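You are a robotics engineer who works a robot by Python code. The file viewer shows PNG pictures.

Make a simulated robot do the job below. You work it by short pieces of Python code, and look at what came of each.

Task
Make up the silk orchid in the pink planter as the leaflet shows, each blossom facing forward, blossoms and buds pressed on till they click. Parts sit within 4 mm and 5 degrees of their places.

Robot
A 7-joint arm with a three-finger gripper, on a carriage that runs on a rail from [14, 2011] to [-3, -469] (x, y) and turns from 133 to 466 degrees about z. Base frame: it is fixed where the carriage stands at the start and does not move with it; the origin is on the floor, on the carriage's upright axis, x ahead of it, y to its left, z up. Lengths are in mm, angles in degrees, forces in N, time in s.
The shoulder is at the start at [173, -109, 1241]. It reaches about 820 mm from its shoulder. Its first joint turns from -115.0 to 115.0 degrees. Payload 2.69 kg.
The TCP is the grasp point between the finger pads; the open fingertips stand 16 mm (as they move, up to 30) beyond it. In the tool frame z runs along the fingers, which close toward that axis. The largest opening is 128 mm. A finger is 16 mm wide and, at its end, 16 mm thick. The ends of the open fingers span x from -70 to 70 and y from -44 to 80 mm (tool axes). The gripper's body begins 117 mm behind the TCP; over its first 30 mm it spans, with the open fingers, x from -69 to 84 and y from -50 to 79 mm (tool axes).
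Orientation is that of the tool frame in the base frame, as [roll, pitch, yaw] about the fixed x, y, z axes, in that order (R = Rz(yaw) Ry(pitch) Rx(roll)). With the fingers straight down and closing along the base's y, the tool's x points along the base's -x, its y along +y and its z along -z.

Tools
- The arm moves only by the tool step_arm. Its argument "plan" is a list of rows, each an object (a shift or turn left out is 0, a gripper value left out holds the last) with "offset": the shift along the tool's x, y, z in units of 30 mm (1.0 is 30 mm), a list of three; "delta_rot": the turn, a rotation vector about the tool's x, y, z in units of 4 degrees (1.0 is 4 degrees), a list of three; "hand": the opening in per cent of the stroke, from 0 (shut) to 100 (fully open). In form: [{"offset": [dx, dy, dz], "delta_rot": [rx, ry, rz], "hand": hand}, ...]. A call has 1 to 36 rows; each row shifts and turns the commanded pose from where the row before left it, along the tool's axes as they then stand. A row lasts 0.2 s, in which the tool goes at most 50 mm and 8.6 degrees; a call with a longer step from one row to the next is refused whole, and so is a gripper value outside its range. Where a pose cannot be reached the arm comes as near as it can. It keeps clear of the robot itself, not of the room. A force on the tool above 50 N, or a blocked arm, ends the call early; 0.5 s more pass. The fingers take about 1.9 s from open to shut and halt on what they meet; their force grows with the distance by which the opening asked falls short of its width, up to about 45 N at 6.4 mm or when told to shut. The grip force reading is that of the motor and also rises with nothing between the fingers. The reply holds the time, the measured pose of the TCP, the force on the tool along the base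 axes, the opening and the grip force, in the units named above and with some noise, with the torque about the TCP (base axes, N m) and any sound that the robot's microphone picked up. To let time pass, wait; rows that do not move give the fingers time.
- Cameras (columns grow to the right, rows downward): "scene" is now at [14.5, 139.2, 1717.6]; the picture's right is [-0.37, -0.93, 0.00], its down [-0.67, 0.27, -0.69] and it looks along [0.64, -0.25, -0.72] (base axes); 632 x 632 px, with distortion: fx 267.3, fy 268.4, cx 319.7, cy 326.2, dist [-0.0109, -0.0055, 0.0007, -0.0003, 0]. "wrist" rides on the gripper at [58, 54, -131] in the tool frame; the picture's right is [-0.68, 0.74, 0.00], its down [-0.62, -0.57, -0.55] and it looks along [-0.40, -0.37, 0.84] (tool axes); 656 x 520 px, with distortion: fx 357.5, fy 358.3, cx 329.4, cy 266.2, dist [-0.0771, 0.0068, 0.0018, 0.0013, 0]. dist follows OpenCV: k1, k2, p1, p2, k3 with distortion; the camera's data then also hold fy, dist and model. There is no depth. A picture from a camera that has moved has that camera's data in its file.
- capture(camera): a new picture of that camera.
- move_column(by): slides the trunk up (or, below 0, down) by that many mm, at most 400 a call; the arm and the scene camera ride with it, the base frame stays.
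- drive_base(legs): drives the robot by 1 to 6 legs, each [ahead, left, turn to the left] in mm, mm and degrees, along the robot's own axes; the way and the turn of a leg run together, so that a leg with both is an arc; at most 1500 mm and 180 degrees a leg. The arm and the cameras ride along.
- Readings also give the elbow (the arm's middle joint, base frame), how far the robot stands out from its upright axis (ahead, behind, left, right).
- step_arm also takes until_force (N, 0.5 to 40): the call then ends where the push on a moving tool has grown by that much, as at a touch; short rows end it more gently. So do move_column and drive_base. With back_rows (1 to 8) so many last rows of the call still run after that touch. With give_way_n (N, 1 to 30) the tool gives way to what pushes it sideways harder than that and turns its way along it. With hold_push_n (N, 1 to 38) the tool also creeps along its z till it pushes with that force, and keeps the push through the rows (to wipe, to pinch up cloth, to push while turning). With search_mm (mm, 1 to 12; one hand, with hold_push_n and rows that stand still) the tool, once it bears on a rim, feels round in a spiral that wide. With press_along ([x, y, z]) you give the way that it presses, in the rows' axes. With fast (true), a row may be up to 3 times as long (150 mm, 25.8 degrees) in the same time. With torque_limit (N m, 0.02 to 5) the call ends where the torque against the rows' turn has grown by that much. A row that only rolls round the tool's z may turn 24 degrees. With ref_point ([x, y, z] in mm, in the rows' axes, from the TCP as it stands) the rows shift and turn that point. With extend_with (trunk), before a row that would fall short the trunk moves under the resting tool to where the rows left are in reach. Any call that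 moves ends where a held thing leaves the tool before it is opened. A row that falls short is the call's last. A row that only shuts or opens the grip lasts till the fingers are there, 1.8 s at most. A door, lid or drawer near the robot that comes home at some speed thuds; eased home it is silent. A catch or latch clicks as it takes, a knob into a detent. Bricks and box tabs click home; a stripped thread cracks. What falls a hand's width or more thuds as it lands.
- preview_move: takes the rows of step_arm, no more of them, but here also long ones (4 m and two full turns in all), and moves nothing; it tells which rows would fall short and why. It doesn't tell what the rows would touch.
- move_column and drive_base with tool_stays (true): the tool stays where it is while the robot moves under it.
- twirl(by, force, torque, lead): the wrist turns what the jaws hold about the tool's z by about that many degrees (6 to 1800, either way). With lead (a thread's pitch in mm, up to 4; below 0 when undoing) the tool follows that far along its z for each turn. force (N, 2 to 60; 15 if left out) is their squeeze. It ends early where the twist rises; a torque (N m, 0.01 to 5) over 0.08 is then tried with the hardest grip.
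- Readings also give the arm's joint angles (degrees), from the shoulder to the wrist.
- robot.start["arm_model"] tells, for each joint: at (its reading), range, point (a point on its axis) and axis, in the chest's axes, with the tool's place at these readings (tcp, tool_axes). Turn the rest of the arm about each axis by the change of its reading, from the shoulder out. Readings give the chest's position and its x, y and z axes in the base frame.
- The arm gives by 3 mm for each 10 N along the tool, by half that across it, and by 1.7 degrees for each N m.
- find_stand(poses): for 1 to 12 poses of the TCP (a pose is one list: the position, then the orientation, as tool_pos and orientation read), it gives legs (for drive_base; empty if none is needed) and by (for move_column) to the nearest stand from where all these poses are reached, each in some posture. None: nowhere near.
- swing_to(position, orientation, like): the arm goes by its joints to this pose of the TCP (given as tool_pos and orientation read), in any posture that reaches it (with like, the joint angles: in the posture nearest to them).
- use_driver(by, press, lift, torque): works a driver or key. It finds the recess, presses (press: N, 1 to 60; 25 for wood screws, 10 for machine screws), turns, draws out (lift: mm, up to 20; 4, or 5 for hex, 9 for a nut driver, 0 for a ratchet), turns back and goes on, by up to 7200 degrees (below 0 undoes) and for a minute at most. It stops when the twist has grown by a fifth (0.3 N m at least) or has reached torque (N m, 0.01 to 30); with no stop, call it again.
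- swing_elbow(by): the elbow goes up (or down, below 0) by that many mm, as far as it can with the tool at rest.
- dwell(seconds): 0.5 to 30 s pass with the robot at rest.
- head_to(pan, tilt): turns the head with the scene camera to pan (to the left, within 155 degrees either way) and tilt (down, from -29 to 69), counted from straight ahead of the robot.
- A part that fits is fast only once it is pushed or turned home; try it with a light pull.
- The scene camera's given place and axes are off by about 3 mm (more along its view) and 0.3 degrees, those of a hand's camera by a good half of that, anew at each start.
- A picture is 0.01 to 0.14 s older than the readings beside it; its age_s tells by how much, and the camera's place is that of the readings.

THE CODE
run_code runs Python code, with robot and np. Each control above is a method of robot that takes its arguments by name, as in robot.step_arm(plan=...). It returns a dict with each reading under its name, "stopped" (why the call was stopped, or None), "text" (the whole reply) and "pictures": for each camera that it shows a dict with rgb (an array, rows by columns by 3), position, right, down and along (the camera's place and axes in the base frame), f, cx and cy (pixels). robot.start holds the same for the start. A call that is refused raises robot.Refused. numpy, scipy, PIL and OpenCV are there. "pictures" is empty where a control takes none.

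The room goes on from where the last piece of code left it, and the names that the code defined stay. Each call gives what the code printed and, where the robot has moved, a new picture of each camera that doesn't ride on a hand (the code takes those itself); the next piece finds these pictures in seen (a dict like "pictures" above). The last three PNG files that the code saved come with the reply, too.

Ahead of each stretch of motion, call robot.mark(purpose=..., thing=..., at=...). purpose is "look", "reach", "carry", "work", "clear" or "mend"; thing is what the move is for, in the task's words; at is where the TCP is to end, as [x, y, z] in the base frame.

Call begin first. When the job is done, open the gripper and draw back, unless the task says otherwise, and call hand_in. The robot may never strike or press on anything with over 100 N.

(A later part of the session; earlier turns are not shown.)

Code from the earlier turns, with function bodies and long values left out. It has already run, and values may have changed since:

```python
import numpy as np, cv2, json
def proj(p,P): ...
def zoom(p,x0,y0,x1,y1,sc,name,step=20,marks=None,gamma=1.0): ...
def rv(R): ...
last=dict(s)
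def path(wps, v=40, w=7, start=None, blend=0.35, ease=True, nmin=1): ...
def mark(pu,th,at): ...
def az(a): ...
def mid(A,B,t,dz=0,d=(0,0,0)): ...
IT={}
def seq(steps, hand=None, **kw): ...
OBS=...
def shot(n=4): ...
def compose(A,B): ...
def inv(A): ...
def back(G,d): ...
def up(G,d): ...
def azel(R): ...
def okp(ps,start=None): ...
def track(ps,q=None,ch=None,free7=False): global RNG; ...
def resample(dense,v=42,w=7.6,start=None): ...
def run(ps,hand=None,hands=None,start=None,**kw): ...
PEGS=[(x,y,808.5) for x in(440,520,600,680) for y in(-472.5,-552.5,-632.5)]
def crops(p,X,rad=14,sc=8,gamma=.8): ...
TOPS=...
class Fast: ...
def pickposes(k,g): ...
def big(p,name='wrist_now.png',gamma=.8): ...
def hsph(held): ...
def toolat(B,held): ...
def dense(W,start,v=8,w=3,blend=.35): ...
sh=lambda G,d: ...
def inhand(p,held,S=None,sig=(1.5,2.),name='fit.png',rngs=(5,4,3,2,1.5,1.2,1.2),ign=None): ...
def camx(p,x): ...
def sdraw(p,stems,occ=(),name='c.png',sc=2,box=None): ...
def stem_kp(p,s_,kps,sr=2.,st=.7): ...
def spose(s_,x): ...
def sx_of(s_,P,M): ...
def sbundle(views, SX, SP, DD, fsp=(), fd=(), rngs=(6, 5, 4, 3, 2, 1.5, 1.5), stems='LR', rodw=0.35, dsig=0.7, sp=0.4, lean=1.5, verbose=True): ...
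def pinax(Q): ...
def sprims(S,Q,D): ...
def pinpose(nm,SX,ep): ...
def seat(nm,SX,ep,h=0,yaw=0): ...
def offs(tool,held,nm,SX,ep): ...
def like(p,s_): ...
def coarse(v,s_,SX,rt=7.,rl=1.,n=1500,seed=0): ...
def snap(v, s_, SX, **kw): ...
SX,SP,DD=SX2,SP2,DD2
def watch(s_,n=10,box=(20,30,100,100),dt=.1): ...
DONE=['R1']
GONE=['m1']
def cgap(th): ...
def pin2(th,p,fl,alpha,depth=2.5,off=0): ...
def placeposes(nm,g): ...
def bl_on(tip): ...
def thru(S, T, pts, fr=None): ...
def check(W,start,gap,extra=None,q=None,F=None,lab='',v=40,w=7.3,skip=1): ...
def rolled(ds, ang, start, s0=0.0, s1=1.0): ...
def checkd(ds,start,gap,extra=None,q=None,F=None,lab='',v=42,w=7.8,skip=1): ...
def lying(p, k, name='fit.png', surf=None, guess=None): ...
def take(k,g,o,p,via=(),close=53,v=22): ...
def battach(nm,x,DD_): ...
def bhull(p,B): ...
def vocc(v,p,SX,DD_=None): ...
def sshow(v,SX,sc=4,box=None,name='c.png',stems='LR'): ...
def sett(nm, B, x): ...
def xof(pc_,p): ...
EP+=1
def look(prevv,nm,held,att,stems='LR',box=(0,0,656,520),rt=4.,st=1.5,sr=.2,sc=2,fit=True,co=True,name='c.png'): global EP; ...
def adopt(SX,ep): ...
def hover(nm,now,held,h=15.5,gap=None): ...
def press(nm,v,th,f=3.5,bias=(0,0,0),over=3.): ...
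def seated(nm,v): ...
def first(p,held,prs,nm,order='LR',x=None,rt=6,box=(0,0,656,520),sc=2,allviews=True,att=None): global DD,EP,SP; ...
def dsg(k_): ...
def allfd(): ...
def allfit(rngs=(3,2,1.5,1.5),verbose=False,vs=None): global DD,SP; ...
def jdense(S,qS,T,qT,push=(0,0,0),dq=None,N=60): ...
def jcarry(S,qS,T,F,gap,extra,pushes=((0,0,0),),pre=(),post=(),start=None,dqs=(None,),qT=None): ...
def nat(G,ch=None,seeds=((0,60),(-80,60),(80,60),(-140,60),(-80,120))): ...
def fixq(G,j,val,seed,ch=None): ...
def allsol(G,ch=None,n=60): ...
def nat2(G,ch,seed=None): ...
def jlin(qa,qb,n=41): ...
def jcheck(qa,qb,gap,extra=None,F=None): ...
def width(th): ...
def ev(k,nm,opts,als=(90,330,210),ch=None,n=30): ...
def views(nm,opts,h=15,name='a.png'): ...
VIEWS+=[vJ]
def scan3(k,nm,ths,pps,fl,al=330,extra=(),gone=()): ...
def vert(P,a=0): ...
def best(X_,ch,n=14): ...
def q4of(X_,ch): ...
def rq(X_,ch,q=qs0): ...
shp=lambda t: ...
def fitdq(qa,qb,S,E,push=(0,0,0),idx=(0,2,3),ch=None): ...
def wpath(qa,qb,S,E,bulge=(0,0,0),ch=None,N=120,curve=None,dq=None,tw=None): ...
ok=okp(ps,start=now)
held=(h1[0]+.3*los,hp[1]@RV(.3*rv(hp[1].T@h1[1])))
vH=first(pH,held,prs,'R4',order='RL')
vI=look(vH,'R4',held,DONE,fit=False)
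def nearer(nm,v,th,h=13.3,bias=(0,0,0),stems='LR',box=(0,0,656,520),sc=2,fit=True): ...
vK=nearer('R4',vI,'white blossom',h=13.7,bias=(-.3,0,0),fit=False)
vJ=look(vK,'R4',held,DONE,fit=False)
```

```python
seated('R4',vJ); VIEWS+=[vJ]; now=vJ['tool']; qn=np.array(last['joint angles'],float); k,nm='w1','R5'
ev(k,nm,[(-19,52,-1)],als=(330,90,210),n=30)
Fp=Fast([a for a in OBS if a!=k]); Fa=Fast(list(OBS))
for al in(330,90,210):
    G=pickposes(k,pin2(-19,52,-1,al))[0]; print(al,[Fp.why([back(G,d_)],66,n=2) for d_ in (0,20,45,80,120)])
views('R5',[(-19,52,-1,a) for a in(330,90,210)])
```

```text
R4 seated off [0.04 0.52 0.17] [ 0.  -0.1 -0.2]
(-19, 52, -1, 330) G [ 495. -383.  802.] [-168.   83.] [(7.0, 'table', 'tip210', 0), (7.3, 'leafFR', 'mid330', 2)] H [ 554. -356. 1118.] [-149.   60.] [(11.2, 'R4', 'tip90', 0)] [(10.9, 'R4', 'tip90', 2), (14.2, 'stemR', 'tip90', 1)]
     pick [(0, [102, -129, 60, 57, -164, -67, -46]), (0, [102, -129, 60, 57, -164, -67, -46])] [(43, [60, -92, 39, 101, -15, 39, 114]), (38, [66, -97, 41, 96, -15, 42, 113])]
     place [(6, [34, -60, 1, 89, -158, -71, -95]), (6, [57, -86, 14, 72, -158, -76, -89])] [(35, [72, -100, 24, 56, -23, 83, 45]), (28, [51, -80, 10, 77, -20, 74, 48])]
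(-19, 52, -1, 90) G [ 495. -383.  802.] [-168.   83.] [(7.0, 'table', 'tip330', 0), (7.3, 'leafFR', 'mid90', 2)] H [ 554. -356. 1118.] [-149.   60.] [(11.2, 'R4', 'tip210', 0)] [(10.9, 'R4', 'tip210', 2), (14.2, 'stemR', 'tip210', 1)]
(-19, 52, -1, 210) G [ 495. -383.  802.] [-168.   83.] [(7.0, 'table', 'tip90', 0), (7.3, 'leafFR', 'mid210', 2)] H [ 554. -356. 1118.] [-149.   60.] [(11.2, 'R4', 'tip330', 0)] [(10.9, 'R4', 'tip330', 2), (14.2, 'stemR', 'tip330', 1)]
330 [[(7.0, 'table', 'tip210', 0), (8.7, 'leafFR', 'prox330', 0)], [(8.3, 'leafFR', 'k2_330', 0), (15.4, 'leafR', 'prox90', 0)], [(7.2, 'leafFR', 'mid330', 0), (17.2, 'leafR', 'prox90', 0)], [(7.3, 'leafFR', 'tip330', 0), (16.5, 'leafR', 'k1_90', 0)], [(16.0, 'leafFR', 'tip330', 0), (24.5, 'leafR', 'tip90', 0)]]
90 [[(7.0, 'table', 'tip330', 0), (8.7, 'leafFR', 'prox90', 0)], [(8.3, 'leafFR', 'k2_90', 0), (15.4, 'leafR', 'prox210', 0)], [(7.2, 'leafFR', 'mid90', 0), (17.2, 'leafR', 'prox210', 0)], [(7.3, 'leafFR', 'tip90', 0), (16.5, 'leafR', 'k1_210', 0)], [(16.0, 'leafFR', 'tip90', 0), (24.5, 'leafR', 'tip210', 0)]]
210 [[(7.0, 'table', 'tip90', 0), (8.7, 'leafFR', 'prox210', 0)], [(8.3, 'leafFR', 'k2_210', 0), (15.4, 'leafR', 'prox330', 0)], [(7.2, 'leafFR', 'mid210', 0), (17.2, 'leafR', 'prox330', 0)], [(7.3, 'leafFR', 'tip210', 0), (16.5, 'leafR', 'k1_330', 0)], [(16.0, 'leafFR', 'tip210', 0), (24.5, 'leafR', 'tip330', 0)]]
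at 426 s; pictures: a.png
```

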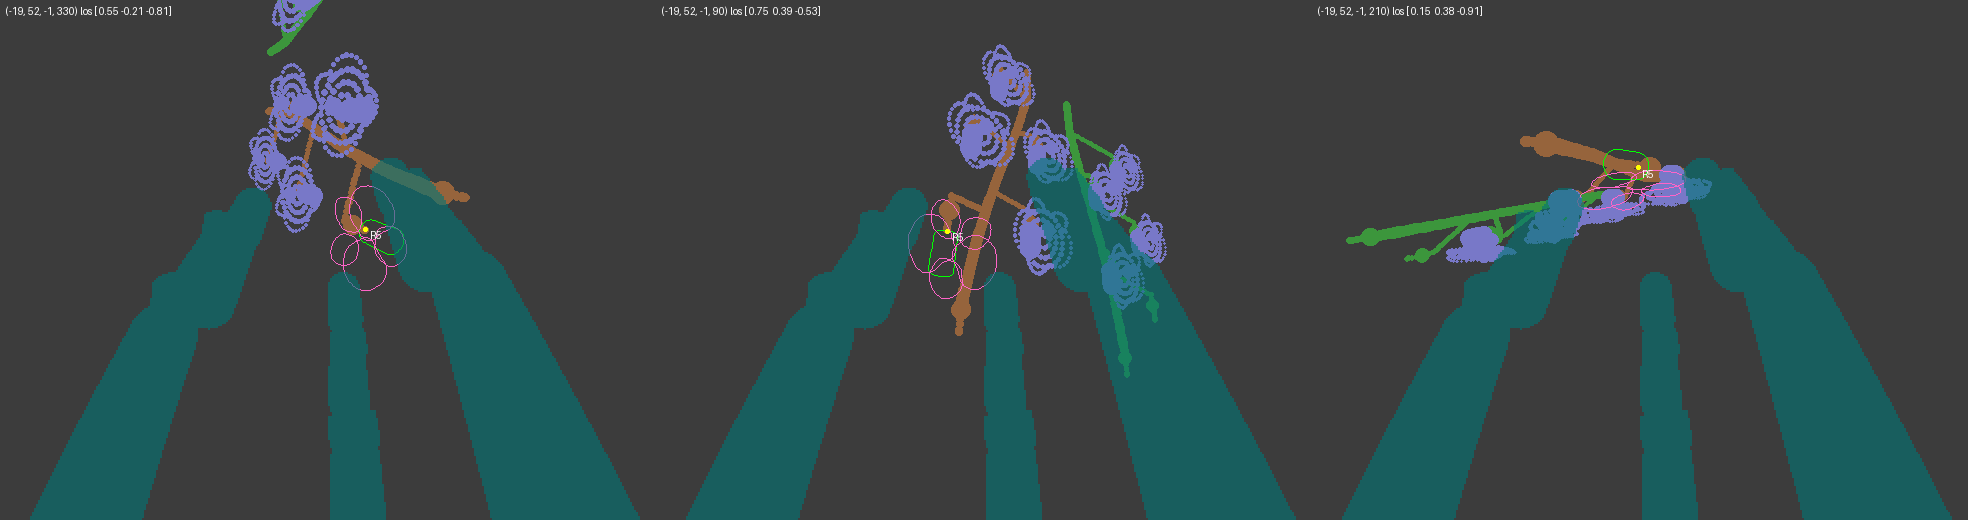

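```python
g=pin2(-19,52,-1,330); G,A=pickposes(k,g); H,B,C_=placeposes(nm,g)
for d in [(0,0,0),(0,-4,0),(-4,0,0),(4,0,0),(3,-4,0),(5,-8,0)]: print(d,[Fp.why([sh(back(G,d_),d)],66,n=1)[0][:2] for d_ in (45,80,120)])
print('release',[(gp,Fast([a for a in OBS if a!='R4']).why([now],gp,n=2)) for gp in (60,66)])
B1=sh(now,(-36,0,5)); print(Fa.why(dense([B1],now,v=3),66,n=3))
T=sh(back(G,45),(3,-4,0)); T2=sh(back(G,135),(3,-10,0)); qB=track(dense([B1],now))[-1,:7]; qT=fixq(T2,1,-90,np.array([60,-92,15,115,-15,50,114.]))[:7]; print(qB.round(),qT.round())
for bl in [(0,0,0),(-15,-10,15)]:
    d2,qs=wpath(qB,qT,B1,T2,bl); ds=dense([B1],now,v=4)+d2+dense([T],T2,v=4)
    ps,q1=checkd(ds,now,66,skip=6,v=40,w=8.2); print(qs.max(0).round(),qs.min(0).round(),np.array([p_[0] for p_ in ps])[::2].round().astype(int).tolist()); print(okp(ps,start=now))
print([np.round(azel(p_[1])).tolist() for p_ in ps[::2]])
W=[B1]+thru(B1,T2,[(490,-350,1040)],[.55])+[T2,T]; ps2,q2=check(W,now,66,skip=4); print(okp(ps2,start=now))
```

```text
(0, 0, 0) [(7.2, 'leafFR'), (7.3, 'leafFR'), (16.0, 'leafFR')]
(0, -4, 0) [(7.3, 'leafFR'), (7.6, 'leafFR'), (17.0, 'leafFR')]
(-4, 0, 0) [(11.1, 'leafFR'), (11.2, 'leafFR'), (19.0, 'leafFR')]
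(4, 0, 0) [(3.3, 'leafFR'), (3.4, 'leafFR'), (13.3, 'leafFR')]
(3, -4, 0) [(4.4, 'leafFR'), (4.6, 'leafFR'), (15.0, 'leafFR')]
(5, -8, 0) [(3.3, 'leafFR'), (3.5, 'leafFR'), (14.9, 'leafFR')]
release [(60, [(16.1, 'stemR', 'tip90', 0), (20.4, 'L4', 'tip210', 0)]), (66, [(16.3, 'stemR', 'tip90', 0), (18.9, 'L4', 'tip210', 0)])]
[(2.3, 'R4', 'tip90', 0), (99.0, 'table', 'palm', 0)]
[  16.  -94.    2.  140. -120.   91.  -51.] [ 59. -90.  22.  96. -21.  66. 103.]
 36 rows; clear [(4.4, 'leafFR', 'mid330', 147), (14.5, 'leafR', 'k1_90', 138), (15.5, 'R3', 'tip210', 65), (16.0, 'R4', 'tip90', 0)] of 154 
   q end [ 42. -72.  25. 115. -14.  38. 112.   0.] err 0.0 |q5|,|q7| max [122. 112.] q6 38.0 90.0 arm [(72.5, 'R3', 'j6', 17), (80.6, 'stemR', 'j6', 17)]
[ 59. -90.  22. 139. -21.  91. 103.] [  16.  -94.    2.   96. -119.   66.  -50.] [[542, -288, 1113], [523, -294, 1106], [519, -302, 1093], [517, -309, 1081], [514, -316, 1069], [511, -323, 1058], [508, -330, 1047], [506, -336, 1035], [503, -343, 1024], [500, -350, 1013], [497, -356, 1002], [495, -363, 991], [492, -370, 980], [489, -376, 969], [487, -383, 959], [484, -389, 948], [482, -396, 937], [490, -390, 866]]
(True, 'every row is in reach')
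 36 rows; clear [(4.4, 'leafFR', 'mid330', 147), (14.5, 'leafR', 'k1_90', 138), (16.0, 'R4', 'tip90', 0), (19.4, 'R3', 'camera', 142)] of 154 
   q end [ 38. -68.  24. 118. -14.  37. 112.   0.] err 0.0 |q5|,|q7| max [122. 112.] q6 37.0 90.0 arm [(72.5, 'R3', 'j6', 17), (80.6, 'stemR', 'j6', 17)]
[ 59. -90.  22. 139. -21.  91. 103.] [  15.  -94.   -3.   96. -119.   66.  -50.] [[542, -288, 1113], [520, -296, 1108], [514, -306, 1099], [508, -315, 1090], [503, -323, 1080], [498, -331, 1071], [494, -339, 1061], [491, -346, 1050], [488, -353, 1039], [485, -360, 1028], [484, -366, 1016], [482, -371, 1004], [482, -377, 991], [481, -382, 978], [481, -387, 964], [481, -391, 951], [481, -396, 937], [490, -390, 866]]
(True, 'every row is in reach')
[[-180.0, 9.0], [178.0, 13.0], [176.0, 18.0], [174.0, 22.0], [171.0, 27.0], [169.0, 32.0], [166.0, 37.0], [164.0, 42.0], [162.0, 47.0], [160.0, 52.0], [158.0, 57.0], [157.0, 62.0], [156.0, 67.0], [157.0, 71.0], [160.0, 76.0], [169.0, 80.0], [-171.0, 83.0], [-168.0, 83.0]]
 21 rows; clear [(4.4, 'leafFR', 'mid330', 53), (14.7, 'leafR', 'k1_90', 49), (19.5, 'R3', 'camera', 50), (24.7, 'R4', 'tip90', 0)] of 58 
   q end [  12.  -36.   14.  147.  -78.    5. -172.   38.] err 72.7 |q5|,|q7| max [122. 172.] q6 5.0 88.0 arm [(103.0, 'R3', 'j6', 10), (116.3, 'leafFR', 'j6', 10)]
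(False, 'would fall short: row 11, 12, 13, 14, 15, 16, 17, 18 (row 11: joint 7 at its end (1 is at the shoulder); short by 4.0 mm and 2.0 degrees; another posture of the arm reaches the last pose; with extend_with the robot looks for a place from which the rows are in reach)')
at 426 s; pictures: scene
```

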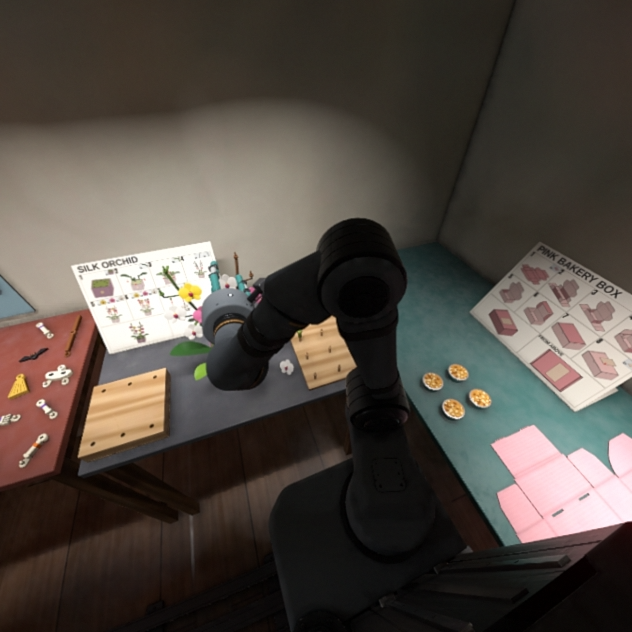

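```python
T=sh(back(G,45),(-5,-2,0)); T2=sh(back(G,135),(-8,-8,0)); B1=sh(now,(-40,0,5)); qB=track(dense([B1],now))[-1,:7]; qT=fixq(T2,1,-90,qT)[:7]
d2,qs=wpath(qB,qT,B1,T2,(-20,-12,15)); ds=dense([B1],now,v=4)+d2+dense([T],T2,v=4); ps,q1=checkd(ds,now,66,skip=6,v=40,w=8.4)
ps=resample(dense([B1],now,v=4)+d2,v=40,w=8.4,start=now)[:-1]; ps+=path([T2,T],start=ps[-1],v=32,w=8,ease=False)[:-1]; ps+=[mid(ps[-1],T,.65),T]
ok=okp(ps,start=now); print(ok,len(ps),Fa.why(dense(ps[2:],ps[1],v=5,blend=.5),66,n=4))
if ok[0] and len(ps)<=36:
    mark('clear','white blossom',B1[0]); seq([{'g':66.5}])
    mark('reach','white blossom',G[0]); r=run(ps,start=now)
    p=shot(); big(p); print(proj(p,np.array([IT[k]['P']])))
```

```text
35 rows; clear [(12.2, 'leafFR', 'mid330', 148), (16.2, 'R4', 'tip90', 0), (22.2, 'leafR', 'prox90', 148), (30.1, 'R3', 'camera', 140)] of 155 
   q end [ 37. -67.  22. 120. -14.  36. 113.   0.] err 0.0 |q5|,|q7| max [122. 113.] q6 36.0 91.0 arm [(72.7, 'R3', 'j6', 17), (87.3, 'stemR', 'j6', 17)]
Traceback (most recent call last):
  File "code401", line 4, in <module>
    ok=okp(ps,start=now); print(ok,len(ps),Fa.why(dense(ps[2:],ps[1],v=5,blend=.5),66,n=4))
  File "code78", line 3, in okp
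    r=robot.preview_move(plan=rows_from(ps,start=start)); return 'every row' in r['text'],r['text']
Refused: the rows must be a list of 1 to 36 entries
at 426 s; pictures: none, as the robot has not moved
```

```python
ps=resample(dense([B1],now,v=4)+d2,v=36,w=8.3,start=now); ok=okp(ps,start=now); print(ok,len(ps),Fa.why(dense(ps[2:],ps[1],v=5,blend=.5),66,n=4))
if ok[0] and len(ps)<=36:
    mark('clear','white blossom',B1[0]); seq([{'g':66.5}])
    mark('reach','white blossom',G[0]); r=run(ps,start=now)
    p=shot(); big(p); print(proj(p,np.array([IT[k]['P']])))
```

```text
(True, 'every row is in reach') 33 [(44.7, 'R4', 'camera', 85), (99.0, 'table', 'wrist', 0)]
t 426.7 pos [556.4, -290.8, 1108.7] ori [-119.8, -72.7, -60.9] F [0.1, -0.2, -0.4] T [-0.02, -0.04, -0.02] gap 66.0 gf 0.1 
 q [18.7, -89.3, 5.9, 137.9, -125.1, 85.8, -45.8] chest [-1.9, -465.7, 1035.7]  
  >> mean force: [-0.02, -0.02, 0.74]
  >> joints allow a turn about the tool's z of: [220.0, -130.0]
t 433.7 pos [465.2, -396.7, 934.7] ori [172.6, -1.4, 92.7] F [-0.5, 0.5, 0.0] T [0.05, -0.01, 0.01] gap 66.0 gf 0.0 
 q [46.7, -78.6, 13.2, 109.8, -19.0, 58.5, 106.8] chest [-3.4, -465.6, 1037.2]  
  >> joints allow a turn about the tool's z of: [60.0, -270.0]
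 cam-err [-6.09 -1.17 -1.08] [ 0.29 -0.46 -0.08]
[358.29 139.49]
at 434 s; pictures: scene, wrist_now.png
```

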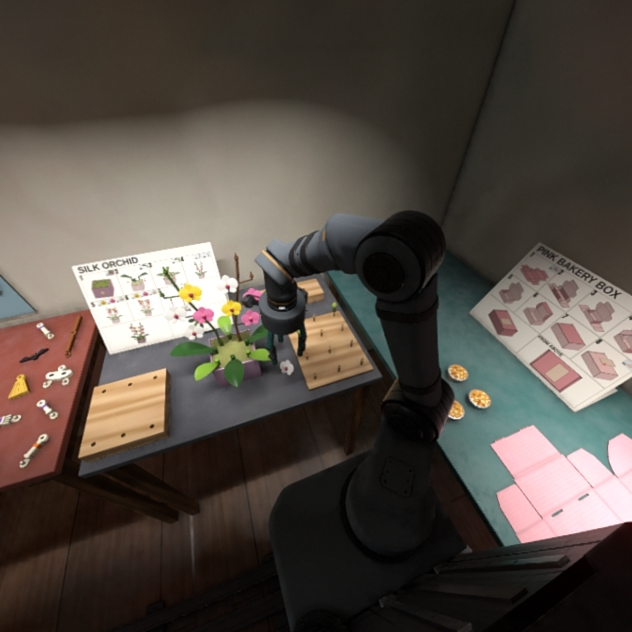

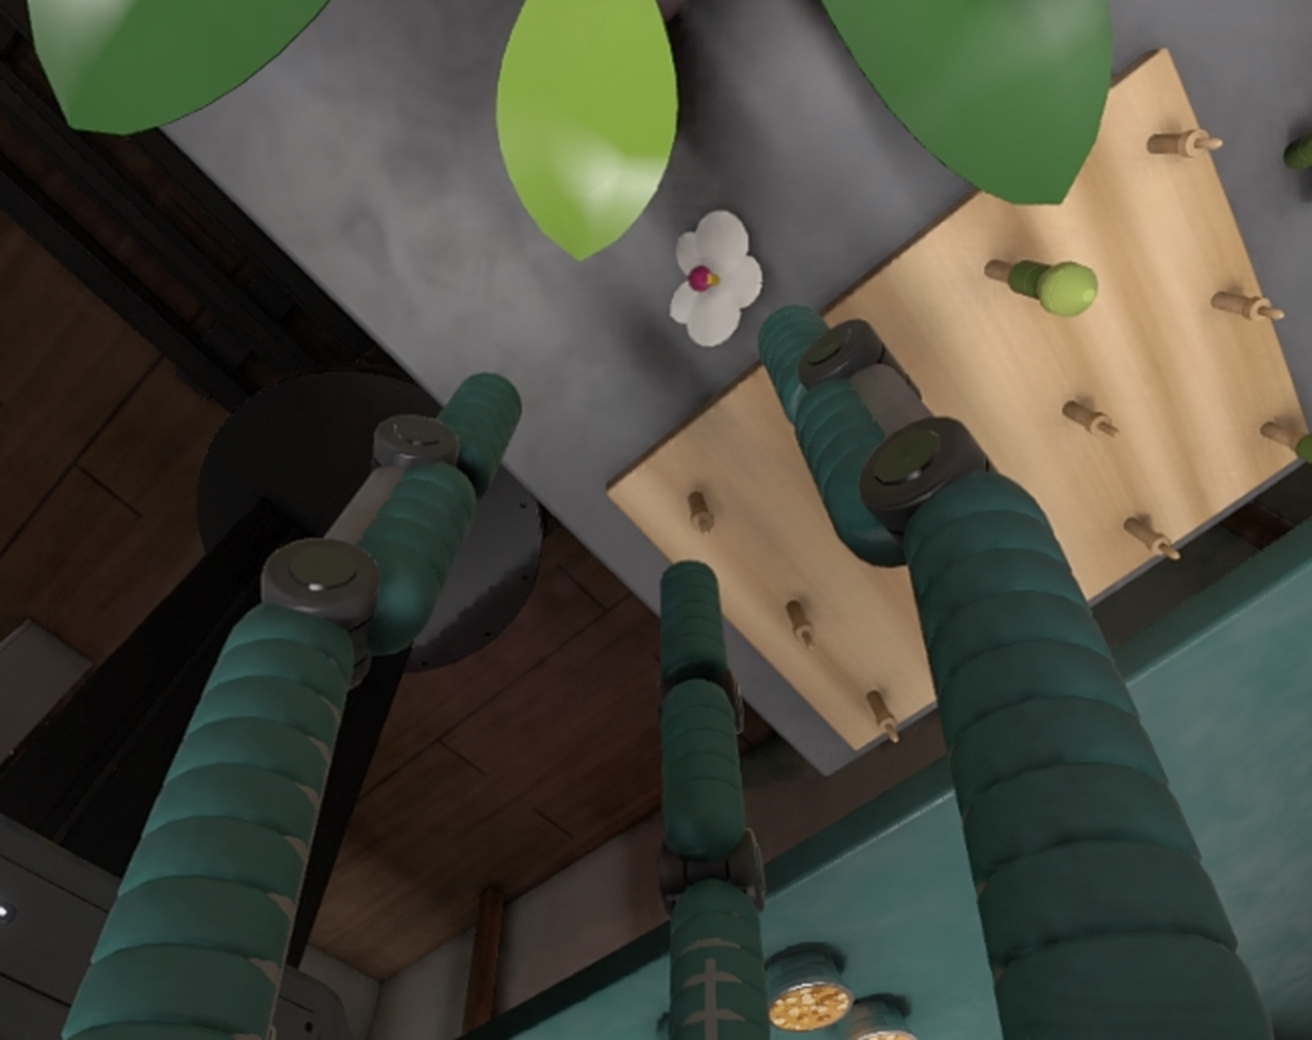

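```python
pB1=p; o=lying(p,k); d=IT[k]['P']-o['P']; pc=camx(p,np.r_[d,0,0,0]); X_=np.r_[OBS['leafFR'][::2,:3],OBS['leafR'][::3,:3],np.array(PEGS)]
zoom(pc,230,0,656,300,3,'b.png',marks=[tuple(u) for u in proj(pc,X_)])
```

```text
w1 seen P [ 506.99 -398.48  784.1 ] az 127.5 el 35.3 roll 8.8 | map P [ 507.66 -399.19  782.69] az 127.6 el 35.2 roll 8.9 | offset [ 0.7 -0.7 -1.4] rms 0.09 147 0 sd [0.08 0.2  0.94]
at 434 s; pictures: fit.png, b.png
```

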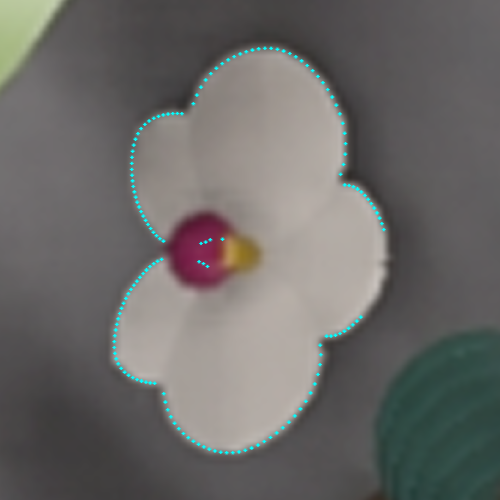

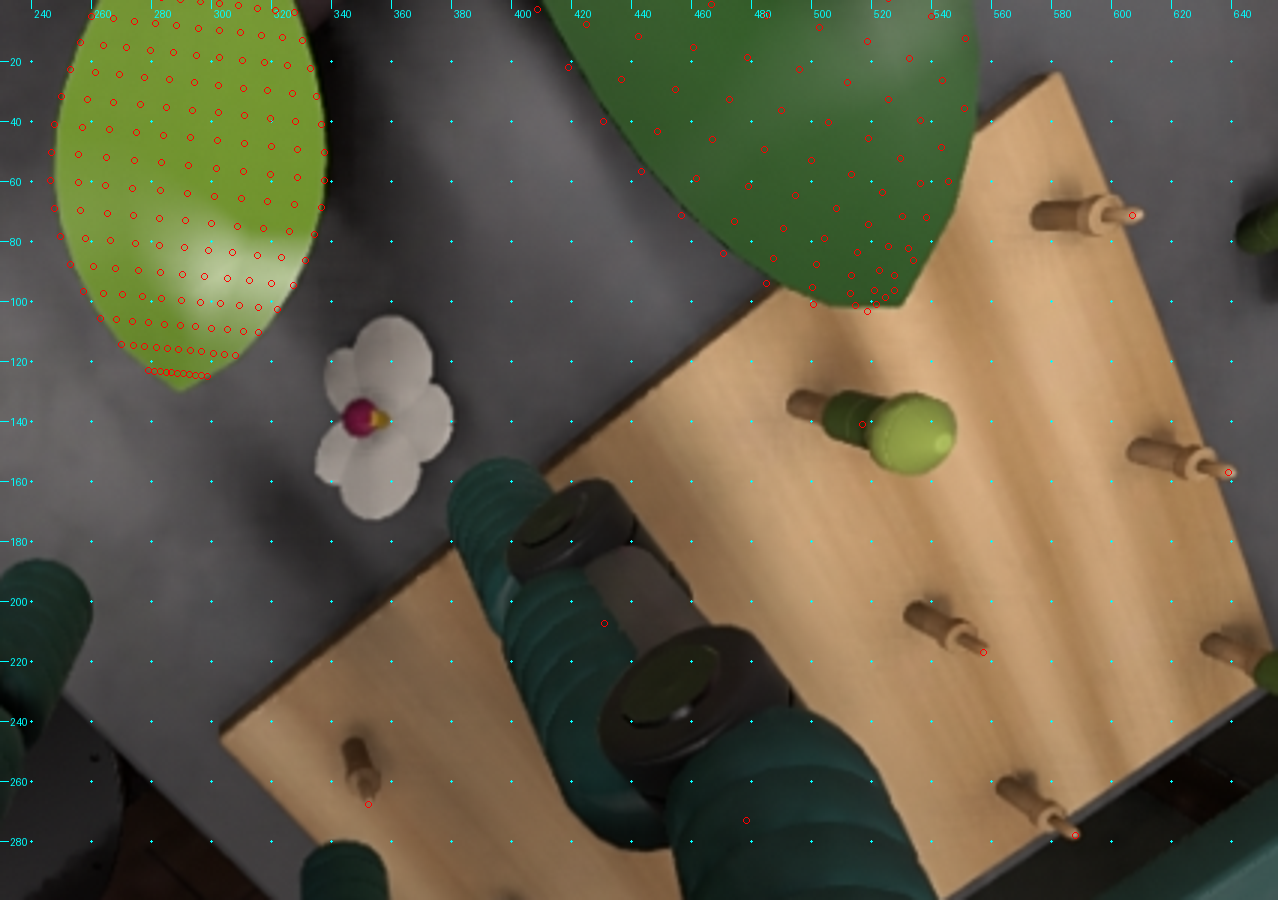

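```python
now=(p['tool'][0]+d,p['tool'][1]); T=sh(back(G,42),(-4,-2,0)); ps,q1=check([T],now,66,v=28); r=run(ps,start=now)
p=shot(); o=lying(p,k,guess=-d); big(p)
```

```text
5 rows; clear [(11.2, 'leafFR', 'mid330', 11), (20.2, 'leafR', 'prox90', 11), (32.5, 'R3', 'camera', 6), (46.3, 'R4', 'camera', 1)] of 13 
   q end [ 48. -80.  28. 112. -15.  40. 113.   0.] err 0.0 |q5|,|q7| max [ 18. 113.] q6 40.0 56.0 arm [(70.8, 'R3', 'j6', 2), (86.3, 'stemR', 'j6', 2)]
t 435.1 pos [488.5, -384.1, 842.8] ori [172.8, -1.2, 92.9] F [0.2, 0.0, 0.1] T [0.01, 0.0, -0.01] gap 66.0 gf 0.1 
 q [46.8, -78.3, 27.4, 112.2, -14.6, 39.2, 113.5] chest [-3.0, -465.3, 1037.0]  
  >> joints allow a turn about the tool's z of: [60.0, -280.0]
 cam-err [ 3.76  2.49 -0.45] [ 0.08 -0.25  0.14]
w1 seen P [ 509.4  -398.6   783.48] az 127.9 el 35.1 roll 8.6 | map P [ 507.66 -399.19  782.69] az 127.6 el 35.2 roll 8.9 | offset [-1.7 -0.6 -0.8] rms 0.08 128 0 sd [0.07 0.18 0.46]
at 435 s; pictures: scene, fit.png, wrist_now.png
```

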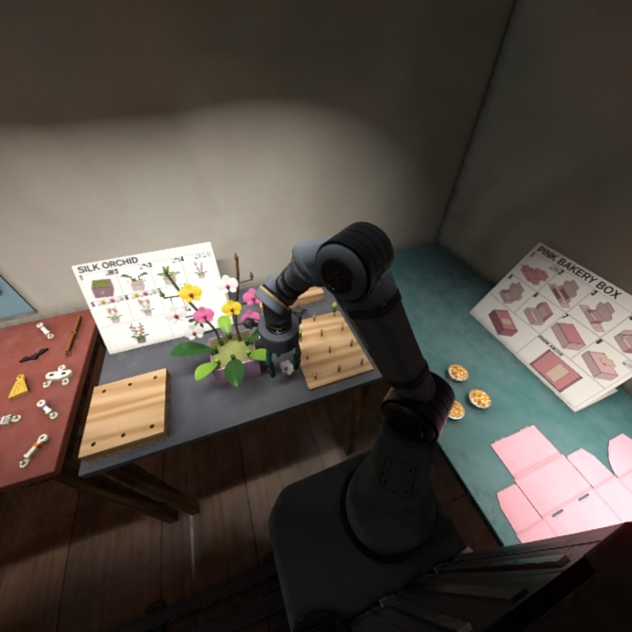

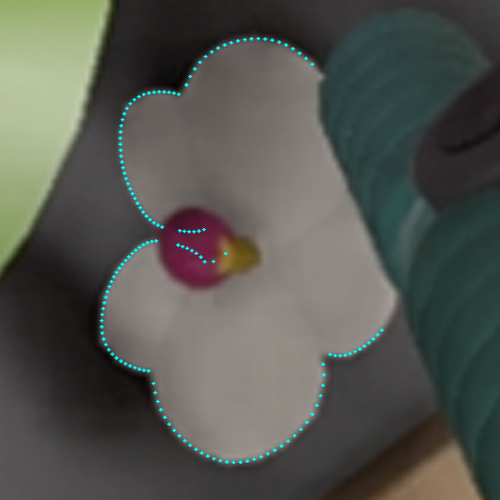

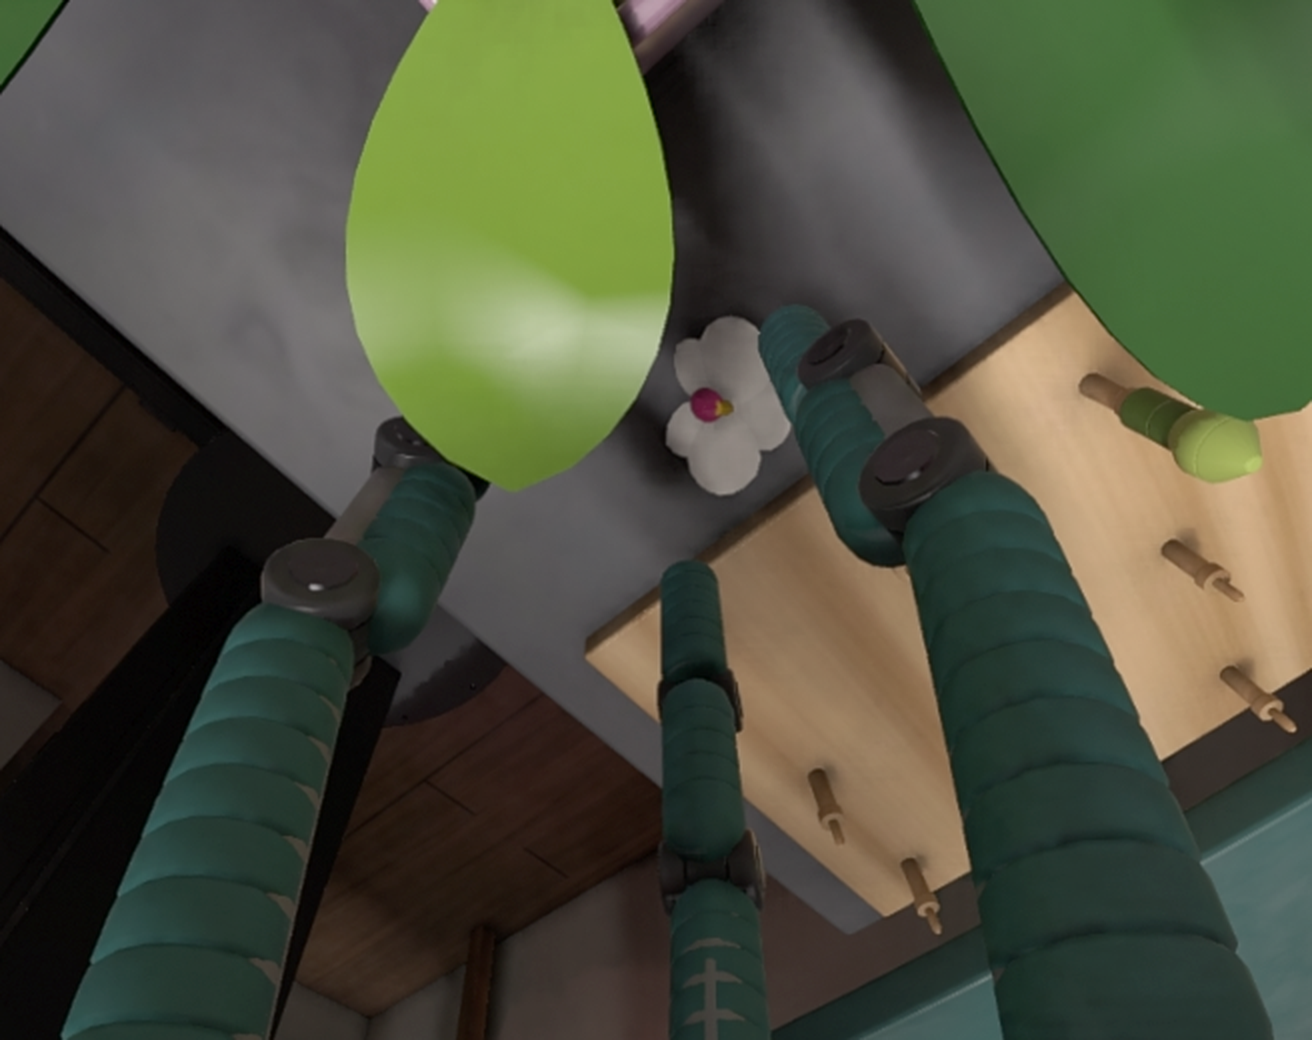

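```python
pB2=p; dB2=IT[k]['P']-o['P']; G=compose((IT[k]['P'],o['R']),g); print(Fp.why([G],59.5,n=3))
held,p=take(k,g,o,p,close=54)
if held is not None: print(held[0].round(1),inv(g)[0].round(1),rv(held[1]@inv(g)[1].T).round(1),held[0][:2]@az(60)[:2])
```

```text
[(6.5, 'table', 'tip210', 0), (8.3, 'leafFR', 'prox330', 0), (16.3, 'R1', 'camera', 0)]
way in [(6.8, 'table', 'tip210', 11), (8.9, 'leafFR', 'mid330', 3)] blossom [(2.7, 'w1', 'tip210', 14)]
t 437.1 pos [494.4, -384.9, 802.8] ori [172.8, -1.3, 92.9] F [-0.3, -1.4, -0.5] T [0.0, 0.0, 0.01] gap 66.0 gf 0.0 
 q [47.5, -78.7, 34.0, 112.5, -13.4, 31.0, 116.5] chest [-3.1, -465.4, 1037.0]  
  >> joints allow a turn about the tool's z of: [60.0, -290.0]
 cam-err [-2.04 -0.79  0.73] [-0.01  0.12  0.05]
t 438.1 pos [494.4, -384.9, 802.7] ori [172.8, -1.2, 92.9] F [0.0, 0.7, -0.4] T [-0.02, -0.01, -0.01] gap 59.5 gf 26.0 
 q [47.5, -78.7, 34.0, 112.5, -13.4, 30.9, 116.5] chest [-3.2, -465.4, 1037.0]  
  >> mean force: [0.31, -0.1, 0.09]
  >> joints allow a turn about the tool's z of: [60.0, -290.0]
in hand: shift [ 0.1   0.5  -0.41] turn(blossom axes) [-0.01  0.62  0.59] rms 0.11 109 0 sd [0.08 0.16 0.32 0.34 0.36 0.25]
[-17.   10.4  19.9] [-17.1   9.9  20.3] [ 0.2  0.1 -0.8] 0.48676824935171603
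at 438 s; pictures: scene, fit.png, wrist_now.png
```

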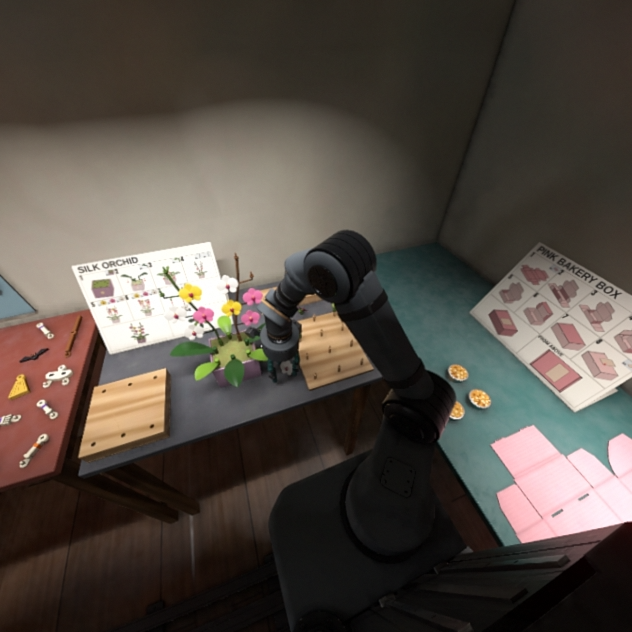

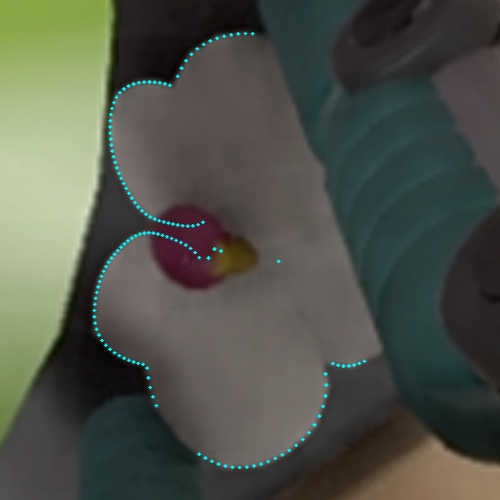

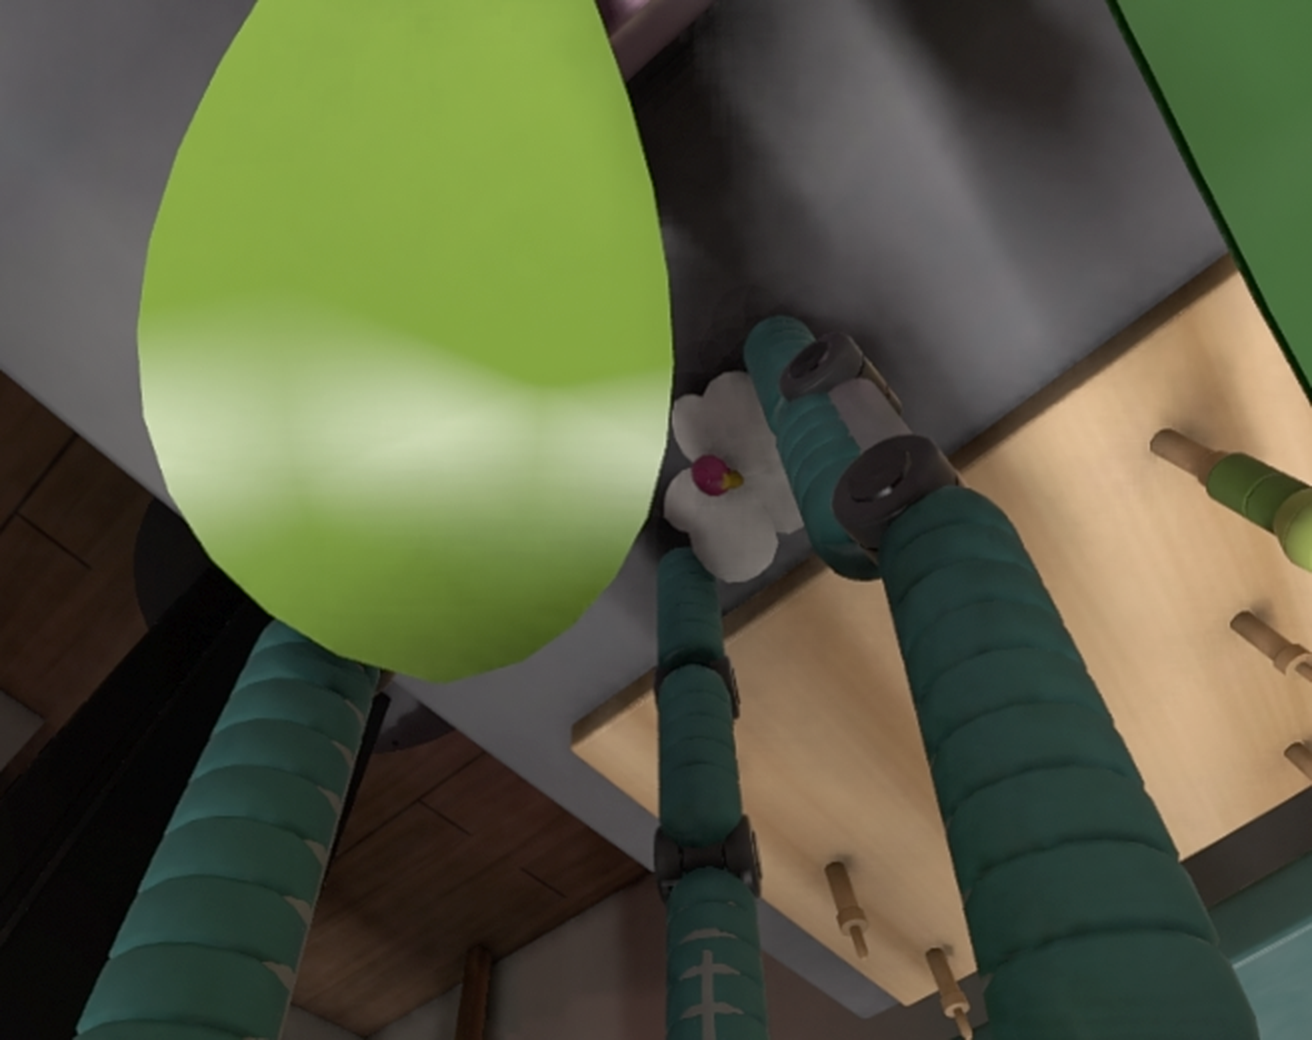

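```python
pB3=p; OBS.pop(k); GONE.append(k); now=(p['tool'][0]+dB2+[.5,0,0],p['tool'][1])
H=toolat(seat(nm,SX,EP),held); Fa=Fast(list(OBS)); ex=hsph(held); print(H[0].round(1),azel(H[1]),[Fa.why([up(H,h_)],60,n=2) for h_ in (0,8,16)])
for d in [(-22,0,24),(-22,-10,24),(-18,-18,24)]:
    P_=sh(H,d); print(d,Fa.why(dense([up(H,16)],P_,v=3),60,n=2),Fa.why([P_],60,extra=ex,n=2))
P_=sh(H,(-22,-12,24)); U1=sh(back(now,45),(-8,-6,0)); U2=sh(back(now,135),(-12,-16,0))
W2=[U1,U2]+thru(U2,P_,[(485,-395,1070)],[.6])+[P_]; ps,q1=check(W2,now,60,extra=ex,skip=2); print(okp(ps,start=now))
```

```text
[ 553.5 -356.1 1117.2] (np.float64(-149.2), np.float64(59.6)) [[(11.0, 'R4', 'tip90', 0), (17.8, 'stemR', 'tip90', 0)], [(14.6, 'stemR', 'tip90', 0), (321.2, 'table', 'tip330', 0)], [(13.6, 'stemR', 'tip90', 0), (329.2, 'table', 'tip330', 0)]]
(-22, 0, 24) [(13.6, 'stemR', 'tip90', 8), (329.2, 'table', 'tip330', 8)] [(21.4, 'stemR', 'held', 0), (337.2, 'table', 'tip330', 0)]
(-22, -10, 24) [(13.6, 'stemR', 'tip90', 9), (329.2, 'table', 'tip330', 9)] [(23.0, 'stemR', 'held', 0), (337.2, 'table', 'tip330', 0)]
(-18, -18, 24) [(13.6, 'stemR', 'tip90', 9), (329.2, 'table', 'tip330', 9)] [(24.0, 'stemR', 'held', 0), (337.2, 'table', 'tip330', 0)]
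 12 rows; clear [(13.6, 'leafFR', 'k2_330', 0), (20.0, 'table', 'held', 0), (21.6, 'pegboard', 'tip210', 0), (23.7, 'stemR', 'held', 44)] of 47 
   q end [ 44. -72.   2.  82. -21.  78.  47.   0.] err 0.0 |q5|,|q7| max [ 24. 116.] q6 33.0 78.0 arm [(69.0, 'R3', 'j6', 0), (86.9, 'stemR', 'j6', 0)]
(True, 'every row is in reach')
at 438 s; pictures: scene
```

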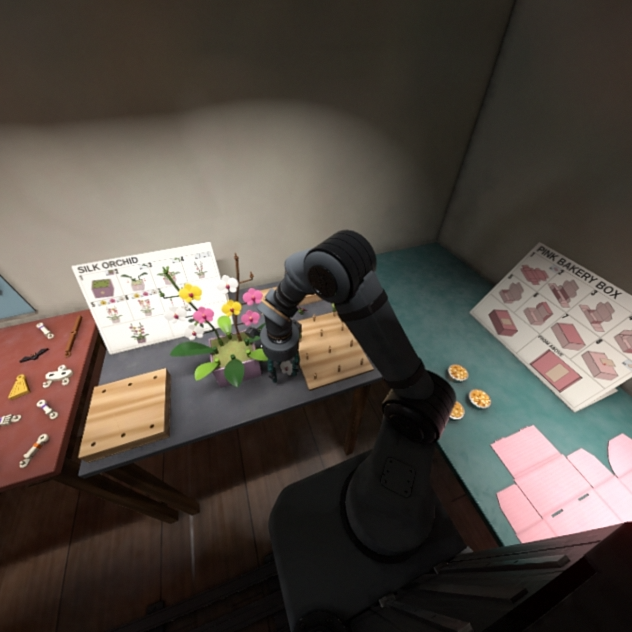

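```python
ps,q1=check(W2,now,60,extra=ex,skip=2,v=34); mark('carry','white blossom',H[0]); r=run(ps,start=now)
pH=shot(); h1=inhand(pH,held); big(pH); print({a:proj(pH,np.array(TOPS[a])[None]).round(1).tolist() for a in TOPS})
```

```text
13 rows; clear [(13.6, 'leafFR', 'k2_330', 0), (20.0, 'table', 'held', 0), (21.6, 'pegboard', 'tip210', 0), (23.7, 'stemR', 'held', 44)] of 47 
   q end [ 44. -72.   2.  82. -21.  78.  47.   0.] err 0.0 |q5|,|q7| max [ 24. 116.] q6 33.0 78.0 arm [(67.7, 'R3', 'j6', 0), (85.6, 'stemR', 'j6', 0)]
t 441.2 pos [533.3, -368.5, 1144.2] ori [150.7, 9.6, 137.3] F [-0.1, -1.3, -0.3] T [0.0, 0.01, 0.0] gap 59.5 gf 26.5 
 q [41.6, -68.4, 0.5, 83.6, -20.3, 77.0, 46.4] chest [-3.1, -465.5, 1037.0]  
  >> joints allow a turn about the tool's z of: [130.0, -220.0]
 cam-err [2.29 0.22 2.02] [ 0.08 -0.28 -0.04]
in hand: shift [-0.3  -0.19  0.55] turn(blossom axes) [ 0.1  -0.02 -0.04] rms 0.14 109 0 sd [0.24 0.12 0.31 0.39 0.42 0.29]
{'B': [298.1, 79.1], 'L': [259.4, 24.5], 'FL': [215.2, 17.6], 'F': [212.4, 65.8], 'R': [256.4, 118.7], 'FR': [214.4, 112.8]}
at 441 s; pictures: scene, fit.png, wrist_now.png
```

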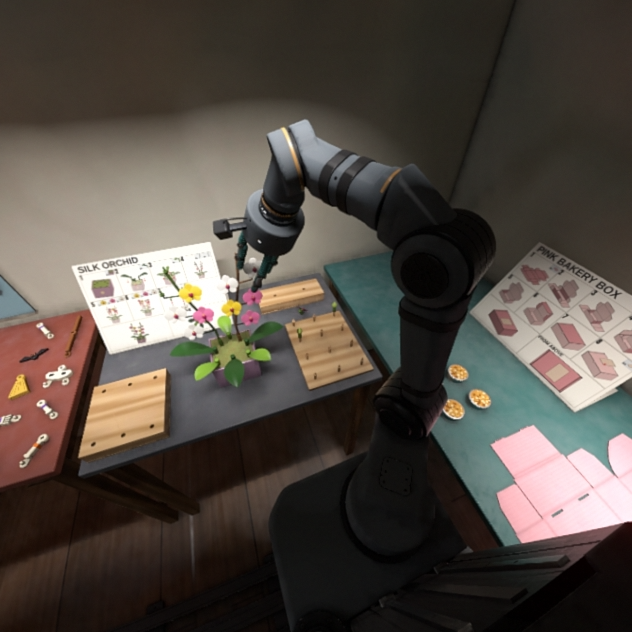

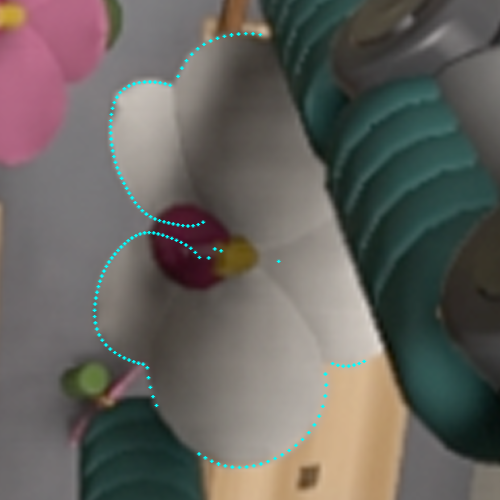

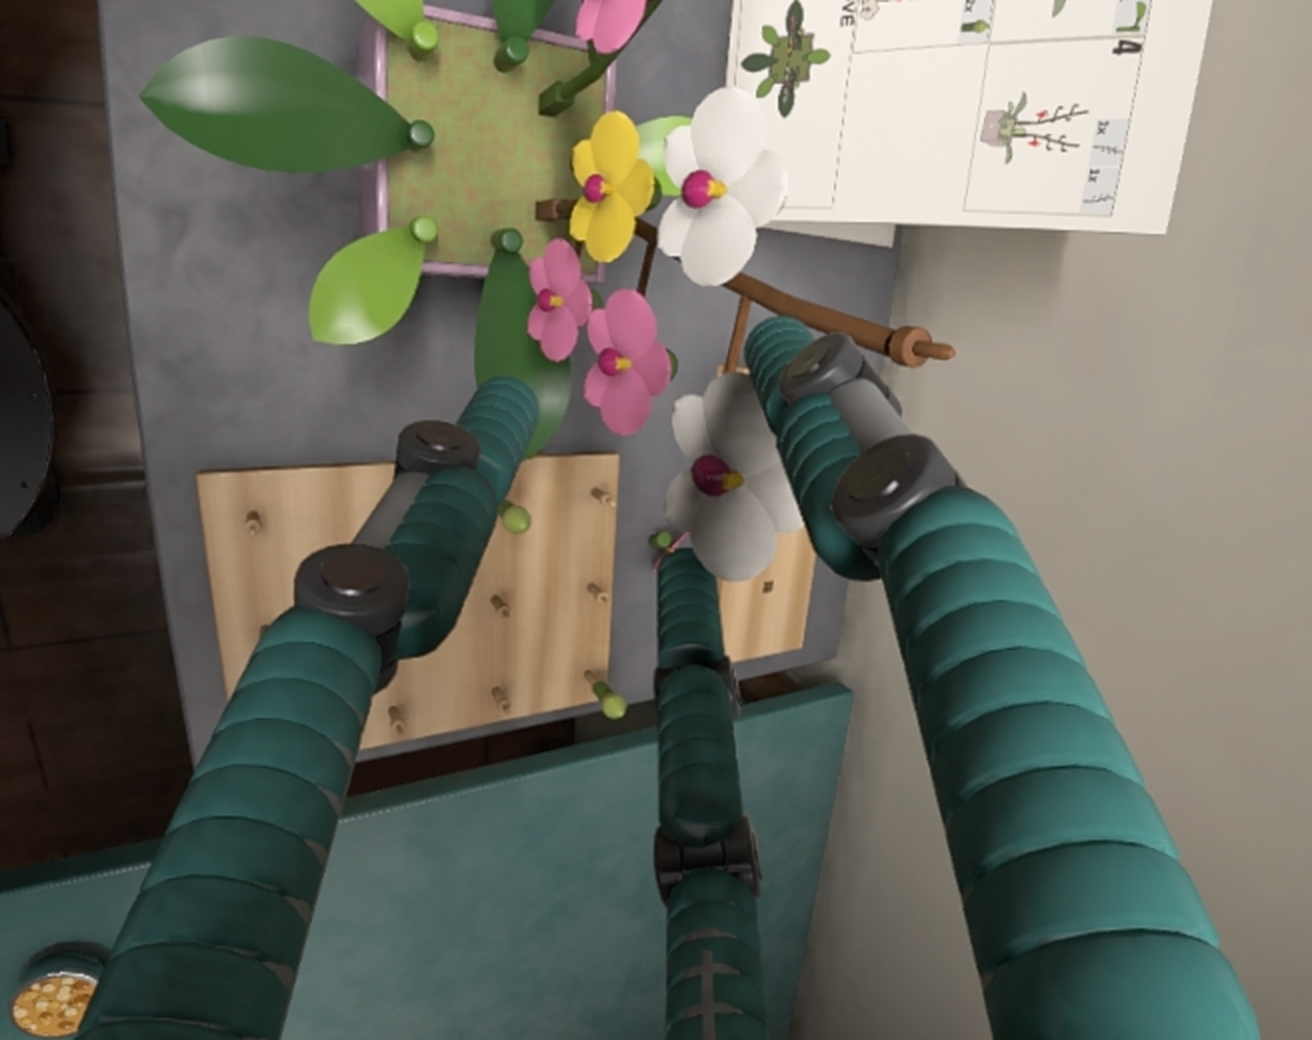

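```python
ks_=['L','FL','F','R','FR']; crops(pH,[(256.5,24),(212,18),(210,66),(253.5,119.5),(212,114)],rad=10,sc=11).save('a.png')
```

```text
[[256.5, 24.0], [212.0, 18.0], [210.0, 66.0], [253.5, 119.5], [212.0, 114.0]]
at 441 s; pictures: a.png
```

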